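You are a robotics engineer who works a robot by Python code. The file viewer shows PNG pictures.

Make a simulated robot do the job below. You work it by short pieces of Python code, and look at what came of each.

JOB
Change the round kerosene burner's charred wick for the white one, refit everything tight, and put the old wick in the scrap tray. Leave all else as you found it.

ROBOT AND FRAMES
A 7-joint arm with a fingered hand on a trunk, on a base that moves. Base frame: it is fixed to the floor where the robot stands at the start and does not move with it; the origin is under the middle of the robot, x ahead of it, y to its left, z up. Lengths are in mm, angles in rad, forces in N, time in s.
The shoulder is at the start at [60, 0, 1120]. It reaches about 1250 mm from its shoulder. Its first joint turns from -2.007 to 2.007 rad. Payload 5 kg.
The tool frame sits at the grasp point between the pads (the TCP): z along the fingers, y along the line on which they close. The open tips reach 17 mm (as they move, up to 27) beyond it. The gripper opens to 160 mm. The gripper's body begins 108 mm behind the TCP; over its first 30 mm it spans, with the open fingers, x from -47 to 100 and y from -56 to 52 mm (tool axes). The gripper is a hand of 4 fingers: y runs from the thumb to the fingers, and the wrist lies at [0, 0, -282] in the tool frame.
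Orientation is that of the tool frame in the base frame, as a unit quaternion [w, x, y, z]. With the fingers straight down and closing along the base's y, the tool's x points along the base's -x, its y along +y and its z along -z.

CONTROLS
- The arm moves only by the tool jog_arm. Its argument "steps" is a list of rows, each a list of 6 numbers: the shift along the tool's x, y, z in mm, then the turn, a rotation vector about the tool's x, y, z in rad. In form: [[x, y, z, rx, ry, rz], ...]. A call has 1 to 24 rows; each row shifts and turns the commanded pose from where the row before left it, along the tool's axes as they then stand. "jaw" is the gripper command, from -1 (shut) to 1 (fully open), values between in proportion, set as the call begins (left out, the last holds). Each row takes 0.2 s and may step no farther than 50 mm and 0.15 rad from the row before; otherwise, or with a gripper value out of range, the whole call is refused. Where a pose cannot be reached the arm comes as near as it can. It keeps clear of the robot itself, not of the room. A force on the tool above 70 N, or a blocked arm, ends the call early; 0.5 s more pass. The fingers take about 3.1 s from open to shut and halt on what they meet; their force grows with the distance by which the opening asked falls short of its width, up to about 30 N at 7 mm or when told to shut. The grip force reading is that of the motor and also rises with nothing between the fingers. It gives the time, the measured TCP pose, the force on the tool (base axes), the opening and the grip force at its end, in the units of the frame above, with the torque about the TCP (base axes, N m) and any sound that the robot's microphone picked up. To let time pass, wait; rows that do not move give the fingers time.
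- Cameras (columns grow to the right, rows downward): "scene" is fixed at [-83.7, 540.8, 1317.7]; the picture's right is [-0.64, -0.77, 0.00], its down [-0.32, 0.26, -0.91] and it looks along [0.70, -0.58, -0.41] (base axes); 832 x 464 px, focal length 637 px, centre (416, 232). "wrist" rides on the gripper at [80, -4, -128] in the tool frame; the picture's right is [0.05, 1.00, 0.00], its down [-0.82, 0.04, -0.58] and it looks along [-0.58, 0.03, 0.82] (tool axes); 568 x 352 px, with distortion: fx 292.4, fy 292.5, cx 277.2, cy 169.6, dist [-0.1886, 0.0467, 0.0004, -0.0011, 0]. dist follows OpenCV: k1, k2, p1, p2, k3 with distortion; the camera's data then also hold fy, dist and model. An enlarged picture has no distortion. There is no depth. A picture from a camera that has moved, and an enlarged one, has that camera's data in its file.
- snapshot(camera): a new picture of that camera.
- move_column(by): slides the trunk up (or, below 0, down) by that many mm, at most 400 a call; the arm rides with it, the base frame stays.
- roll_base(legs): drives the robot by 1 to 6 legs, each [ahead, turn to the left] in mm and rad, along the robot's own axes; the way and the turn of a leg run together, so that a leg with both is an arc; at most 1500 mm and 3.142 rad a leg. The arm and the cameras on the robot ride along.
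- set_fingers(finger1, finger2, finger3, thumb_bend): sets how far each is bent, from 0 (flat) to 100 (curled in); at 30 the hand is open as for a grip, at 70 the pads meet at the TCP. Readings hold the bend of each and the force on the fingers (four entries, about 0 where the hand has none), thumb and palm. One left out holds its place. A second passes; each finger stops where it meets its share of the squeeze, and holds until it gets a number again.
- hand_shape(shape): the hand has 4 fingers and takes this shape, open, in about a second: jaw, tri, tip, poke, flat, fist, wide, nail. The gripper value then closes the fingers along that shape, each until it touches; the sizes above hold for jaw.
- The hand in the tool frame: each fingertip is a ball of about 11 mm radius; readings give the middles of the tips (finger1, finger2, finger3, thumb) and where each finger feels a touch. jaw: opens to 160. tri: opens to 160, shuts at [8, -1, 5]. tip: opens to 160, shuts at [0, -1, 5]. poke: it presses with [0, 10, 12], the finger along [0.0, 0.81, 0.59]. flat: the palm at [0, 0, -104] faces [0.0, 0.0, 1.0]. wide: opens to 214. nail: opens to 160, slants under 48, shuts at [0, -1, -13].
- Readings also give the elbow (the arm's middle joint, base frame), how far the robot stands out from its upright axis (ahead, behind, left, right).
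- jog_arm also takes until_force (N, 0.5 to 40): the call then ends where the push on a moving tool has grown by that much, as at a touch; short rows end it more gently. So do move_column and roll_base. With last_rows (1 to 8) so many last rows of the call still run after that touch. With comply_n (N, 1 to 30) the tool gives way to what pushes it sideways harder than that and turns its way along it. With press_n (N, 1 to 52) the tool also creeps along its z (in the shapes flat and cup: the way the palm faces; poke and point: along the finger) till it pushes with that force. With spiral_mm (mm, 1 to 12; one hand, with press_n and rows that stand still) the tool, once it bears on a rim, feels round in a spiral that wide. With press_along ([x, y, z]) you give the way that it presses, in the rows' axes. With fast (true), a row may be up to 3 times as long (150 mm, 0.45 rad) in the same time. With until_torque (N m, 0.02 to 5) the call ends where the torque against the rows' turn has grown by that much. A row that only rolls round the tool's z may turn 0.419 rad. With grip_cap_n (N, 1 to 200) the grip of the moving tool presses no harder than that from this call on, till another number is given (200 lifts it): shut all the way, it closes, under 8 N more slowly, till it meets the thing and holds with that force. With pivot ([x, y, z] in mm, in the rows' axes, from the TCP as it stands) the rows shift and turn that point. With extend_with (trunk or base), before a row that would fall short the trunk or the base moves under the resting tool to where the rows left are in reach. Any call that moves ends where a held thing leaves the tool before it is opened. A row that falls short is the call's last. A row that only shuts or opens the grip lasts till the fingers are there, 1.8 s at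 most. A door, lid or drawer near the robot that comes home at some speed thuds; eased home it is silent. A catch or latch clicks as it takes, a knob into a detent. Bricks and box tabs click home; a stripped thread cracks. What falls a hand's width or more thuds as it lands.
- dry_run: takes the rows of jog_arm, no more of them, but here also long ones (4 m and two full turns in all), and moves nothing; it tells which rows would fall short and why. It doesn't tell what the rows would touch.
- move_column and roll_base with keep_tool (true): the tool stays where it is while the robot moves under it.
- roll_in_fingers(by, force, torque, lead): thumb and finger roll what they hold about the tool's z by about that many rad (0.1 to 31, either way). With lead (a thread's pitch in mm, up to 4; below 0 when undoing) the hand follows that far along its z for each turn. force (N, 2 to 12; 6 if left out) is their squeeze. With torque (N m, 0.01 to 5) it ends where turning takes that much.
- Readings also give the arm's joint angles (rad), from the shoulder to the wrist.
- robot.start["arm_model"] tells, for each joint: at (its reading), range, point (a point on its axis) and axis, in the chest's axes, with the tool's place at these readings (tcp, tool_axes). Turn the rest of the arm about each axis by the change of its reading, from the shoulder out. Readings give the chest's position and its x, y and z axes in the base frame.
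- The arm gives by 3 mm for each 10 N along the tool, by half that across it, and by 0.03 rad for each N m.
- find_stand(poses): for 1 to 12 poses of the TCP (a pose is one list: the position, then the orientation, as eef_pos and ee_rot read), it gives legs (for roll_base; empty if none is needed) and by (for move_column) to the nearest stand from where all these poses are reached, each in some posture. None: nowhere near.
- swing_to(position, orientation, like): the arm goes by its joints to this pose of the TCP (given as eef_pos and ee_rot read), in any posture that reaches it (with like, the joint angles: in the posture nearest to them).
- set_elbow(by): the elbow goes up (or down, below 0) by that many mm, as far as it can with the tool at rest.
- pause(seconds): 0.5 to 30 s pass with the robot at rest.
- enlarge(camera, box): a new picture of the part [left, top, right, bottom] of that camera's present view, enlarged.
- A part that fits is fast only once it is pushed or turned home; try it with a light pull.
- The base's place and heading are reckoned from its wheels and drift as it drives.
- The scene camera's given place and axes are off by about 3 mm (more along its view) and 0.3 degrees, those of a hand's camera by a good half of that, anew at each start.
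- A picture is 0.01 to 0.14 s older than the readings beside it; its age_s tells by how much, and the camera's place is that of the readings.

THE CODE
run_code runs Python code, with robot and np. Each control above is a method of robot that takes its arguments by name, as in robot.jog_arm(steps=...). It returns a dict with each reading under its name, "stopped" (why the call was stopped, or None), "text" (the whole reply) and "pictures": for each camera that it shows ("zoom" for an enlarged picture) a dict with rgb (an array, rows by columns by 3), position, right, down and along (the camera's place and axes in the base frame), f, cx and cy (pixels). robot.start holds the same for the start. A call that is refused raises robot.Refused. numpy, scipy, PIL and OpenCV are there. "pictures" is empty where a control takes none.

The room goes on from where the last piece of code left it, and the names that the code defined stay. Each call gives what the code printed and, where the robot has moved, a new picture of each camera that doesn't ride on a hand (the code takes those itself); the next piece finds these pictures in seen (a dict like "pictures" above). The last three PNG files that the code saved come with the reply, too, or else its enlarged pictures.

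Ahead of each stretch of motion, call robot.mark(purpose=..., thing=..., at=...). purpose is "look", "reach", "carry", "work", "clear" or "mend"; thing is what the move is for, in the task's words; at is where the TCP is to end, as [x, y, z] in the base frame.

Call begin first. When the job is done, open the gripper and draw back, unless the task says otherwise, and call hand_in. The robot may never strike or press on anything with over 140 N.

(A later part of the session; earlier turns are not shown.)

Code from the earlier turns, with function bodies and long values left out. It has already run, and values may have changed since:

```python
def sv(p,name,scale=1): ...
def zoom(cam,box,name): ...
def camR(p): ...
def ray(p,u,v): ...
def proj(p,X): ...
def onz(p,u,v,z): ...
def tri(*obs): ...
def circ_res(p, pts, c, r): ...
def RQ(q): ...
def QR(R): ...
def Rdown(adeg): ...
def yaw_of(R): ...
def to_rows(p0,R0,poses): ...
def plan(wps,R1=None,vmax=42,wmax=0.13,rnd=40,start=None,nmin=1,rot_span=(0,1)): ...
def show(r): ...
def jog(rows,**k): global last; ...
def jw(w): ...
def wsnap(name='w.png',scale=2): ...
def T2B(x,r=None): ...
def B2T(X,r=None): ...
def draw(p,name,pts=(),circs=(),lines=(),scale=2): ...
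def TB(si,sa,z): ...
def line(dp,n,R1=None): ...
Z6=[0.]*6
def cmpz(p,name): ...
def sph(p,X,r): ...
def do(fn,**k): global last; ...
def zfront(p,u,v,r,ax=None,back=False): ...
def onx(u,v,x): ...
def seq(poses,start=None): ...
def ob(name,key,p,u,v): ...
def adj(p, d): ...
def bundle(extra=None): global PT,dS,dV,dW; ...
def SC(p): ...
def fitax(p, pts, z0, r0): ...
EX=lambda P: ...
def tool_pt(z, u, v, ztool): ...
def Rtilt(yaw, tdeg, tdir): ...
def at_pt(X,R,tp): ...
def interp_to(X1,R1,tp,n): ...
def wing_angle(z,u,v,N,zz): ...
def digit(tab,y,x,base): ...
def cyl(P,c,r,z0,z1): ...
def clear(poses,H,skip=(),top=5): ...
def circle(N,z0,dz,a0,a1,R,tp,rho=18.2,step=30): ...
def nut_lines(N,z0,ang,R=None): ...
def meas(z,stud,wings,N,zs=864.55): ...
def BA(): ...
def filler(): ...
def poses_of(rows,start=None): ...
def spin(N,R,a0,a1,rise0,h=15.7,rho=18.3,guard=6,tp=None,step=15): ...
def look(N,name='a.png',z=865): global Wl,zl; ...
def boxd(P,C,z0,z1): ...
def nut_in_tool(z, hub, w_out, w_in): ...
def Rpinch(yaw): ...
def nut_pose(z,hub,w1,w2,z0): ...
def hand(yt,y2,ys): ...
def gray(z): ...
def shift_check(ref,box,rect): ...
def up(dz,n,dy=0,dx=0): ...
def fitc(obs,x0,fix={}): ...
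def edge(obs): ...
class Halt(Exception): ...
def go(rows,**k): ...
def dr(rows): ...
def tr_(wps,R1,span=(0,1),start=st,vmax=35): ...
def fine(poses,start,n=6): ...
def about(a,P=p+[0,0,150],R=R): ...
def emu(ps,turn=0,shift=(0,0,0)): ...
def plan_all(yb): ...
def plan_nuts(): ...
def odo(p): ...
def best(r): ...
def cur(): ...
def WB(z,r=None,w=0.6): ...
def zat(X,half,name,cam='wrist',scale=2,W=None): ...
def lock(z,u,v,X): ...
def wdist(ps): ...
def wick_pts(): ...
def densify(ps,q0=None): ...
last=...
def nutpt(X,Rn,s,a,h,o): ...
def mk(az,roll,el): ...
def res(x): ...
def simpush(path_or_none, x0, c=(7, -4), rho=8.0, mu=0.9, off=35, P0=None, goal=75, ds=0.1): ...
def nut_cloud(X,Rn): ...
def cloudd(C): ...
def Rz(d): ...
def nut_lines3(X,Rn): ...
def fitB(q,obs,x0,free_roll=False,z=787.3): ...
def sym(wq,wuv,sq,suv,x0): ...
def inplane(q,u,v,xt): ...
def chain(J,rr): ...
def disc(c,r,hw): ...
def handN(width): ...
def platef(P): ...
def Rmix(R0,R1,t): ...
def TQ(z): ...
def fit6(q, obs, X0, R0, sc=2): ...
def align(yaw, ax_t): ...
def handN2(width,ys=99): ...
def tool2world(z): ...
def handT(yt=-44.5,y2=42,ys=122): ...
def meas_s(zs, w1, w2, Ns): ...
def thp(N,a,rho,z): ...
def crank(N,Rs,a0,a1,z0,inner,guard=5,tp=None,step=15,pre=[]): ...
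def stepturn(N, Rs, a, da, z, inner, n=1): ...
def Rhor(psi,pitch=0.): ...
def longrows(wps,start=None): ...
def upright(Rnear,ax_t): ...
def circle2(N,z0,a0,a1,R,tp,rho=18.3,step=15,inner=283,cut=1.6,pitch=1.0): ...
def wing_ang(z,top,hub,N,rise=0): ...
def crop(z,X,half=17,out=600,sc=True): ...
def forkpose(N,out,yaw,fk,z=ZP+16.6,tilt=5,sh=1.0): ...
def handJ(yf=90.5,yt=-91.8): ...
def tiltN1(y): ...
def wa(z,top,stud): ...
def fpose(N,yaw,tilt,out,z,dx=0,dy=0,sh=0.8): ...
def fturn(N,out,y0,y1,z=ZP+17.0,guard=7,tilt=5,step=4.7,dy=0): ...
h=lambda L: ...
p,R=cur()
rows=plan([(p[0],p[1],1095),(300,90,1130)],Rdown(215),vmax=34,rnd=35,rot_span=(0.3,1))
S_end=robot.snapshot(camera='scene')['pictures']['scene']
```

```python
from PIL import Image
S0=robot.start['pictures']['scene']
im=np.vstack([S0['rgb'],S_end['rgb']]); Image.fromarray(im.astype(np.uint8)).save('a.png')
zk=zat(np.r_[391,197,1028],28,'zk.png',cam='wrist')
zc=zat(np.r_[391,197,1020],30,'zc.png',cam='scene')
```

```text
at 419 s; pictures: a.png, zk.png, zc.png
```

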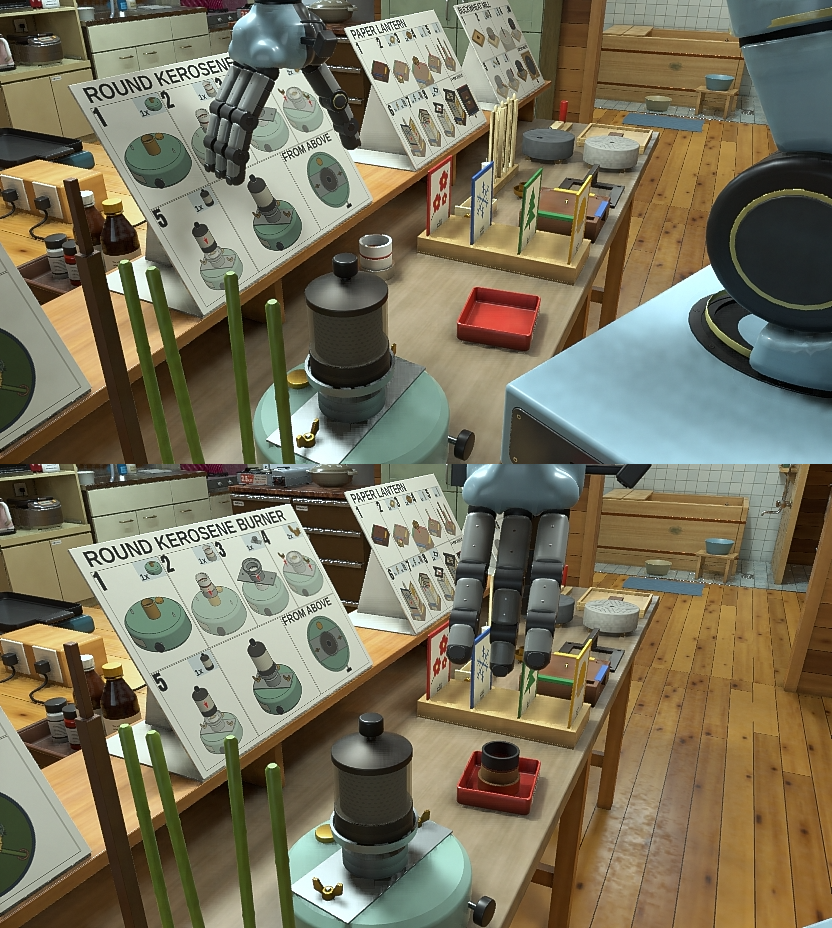

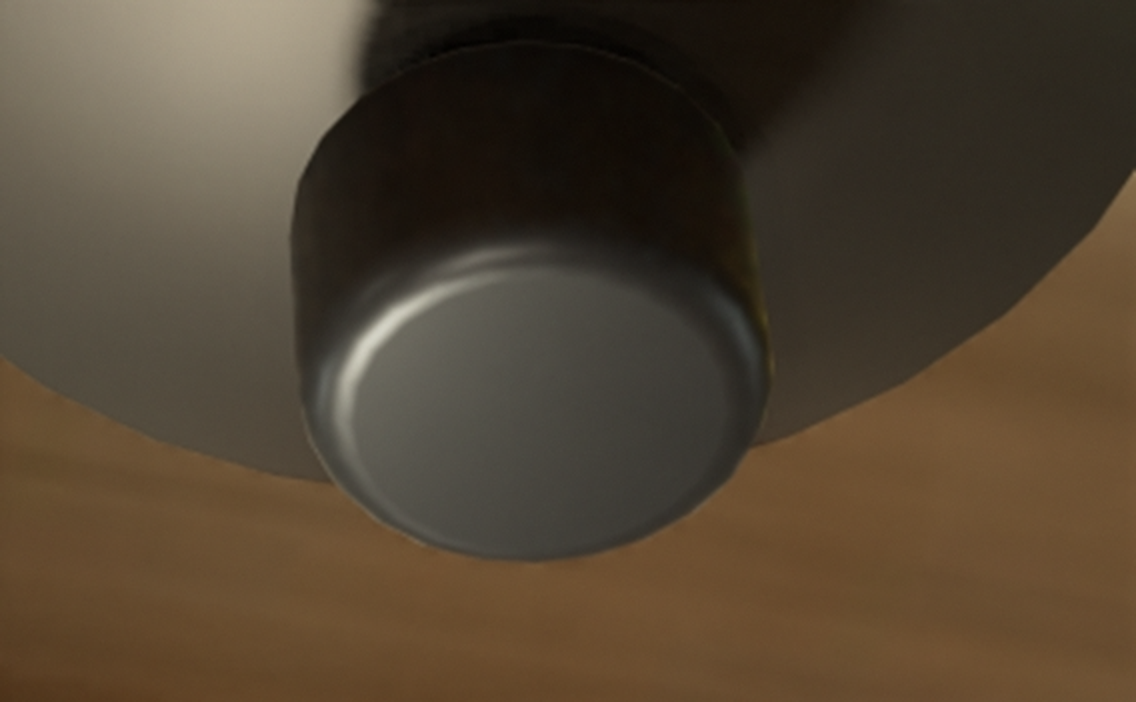

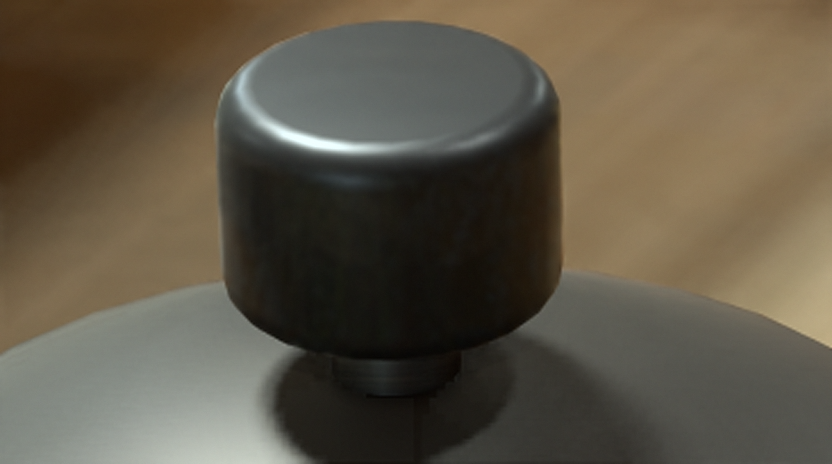

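```python
o1,d1=ray(WB(zk),540/2,412/2); o2,d2=ray(SC(zc),389,82)
tt=np.linalg.lstsq(np.c_[d1,-d2],o2-o1,rcond=None)[0]
A=o1+d1*tt[0]; B=o2+d2*tt[1]; print(A.round(1),B.round(1),'offset from start',np.linalg.norm((A+B)[:2]/2-np.array([401.8,223.0])).round(1))
```

```text
[ 393.4  196.7 1031.1] [ 393.5  196.8 1031.3] offset from start 27.6
at 419 s; pictures: none, as the robot has not moved
```

Request:
hand_in()

```text
Handed in.
```

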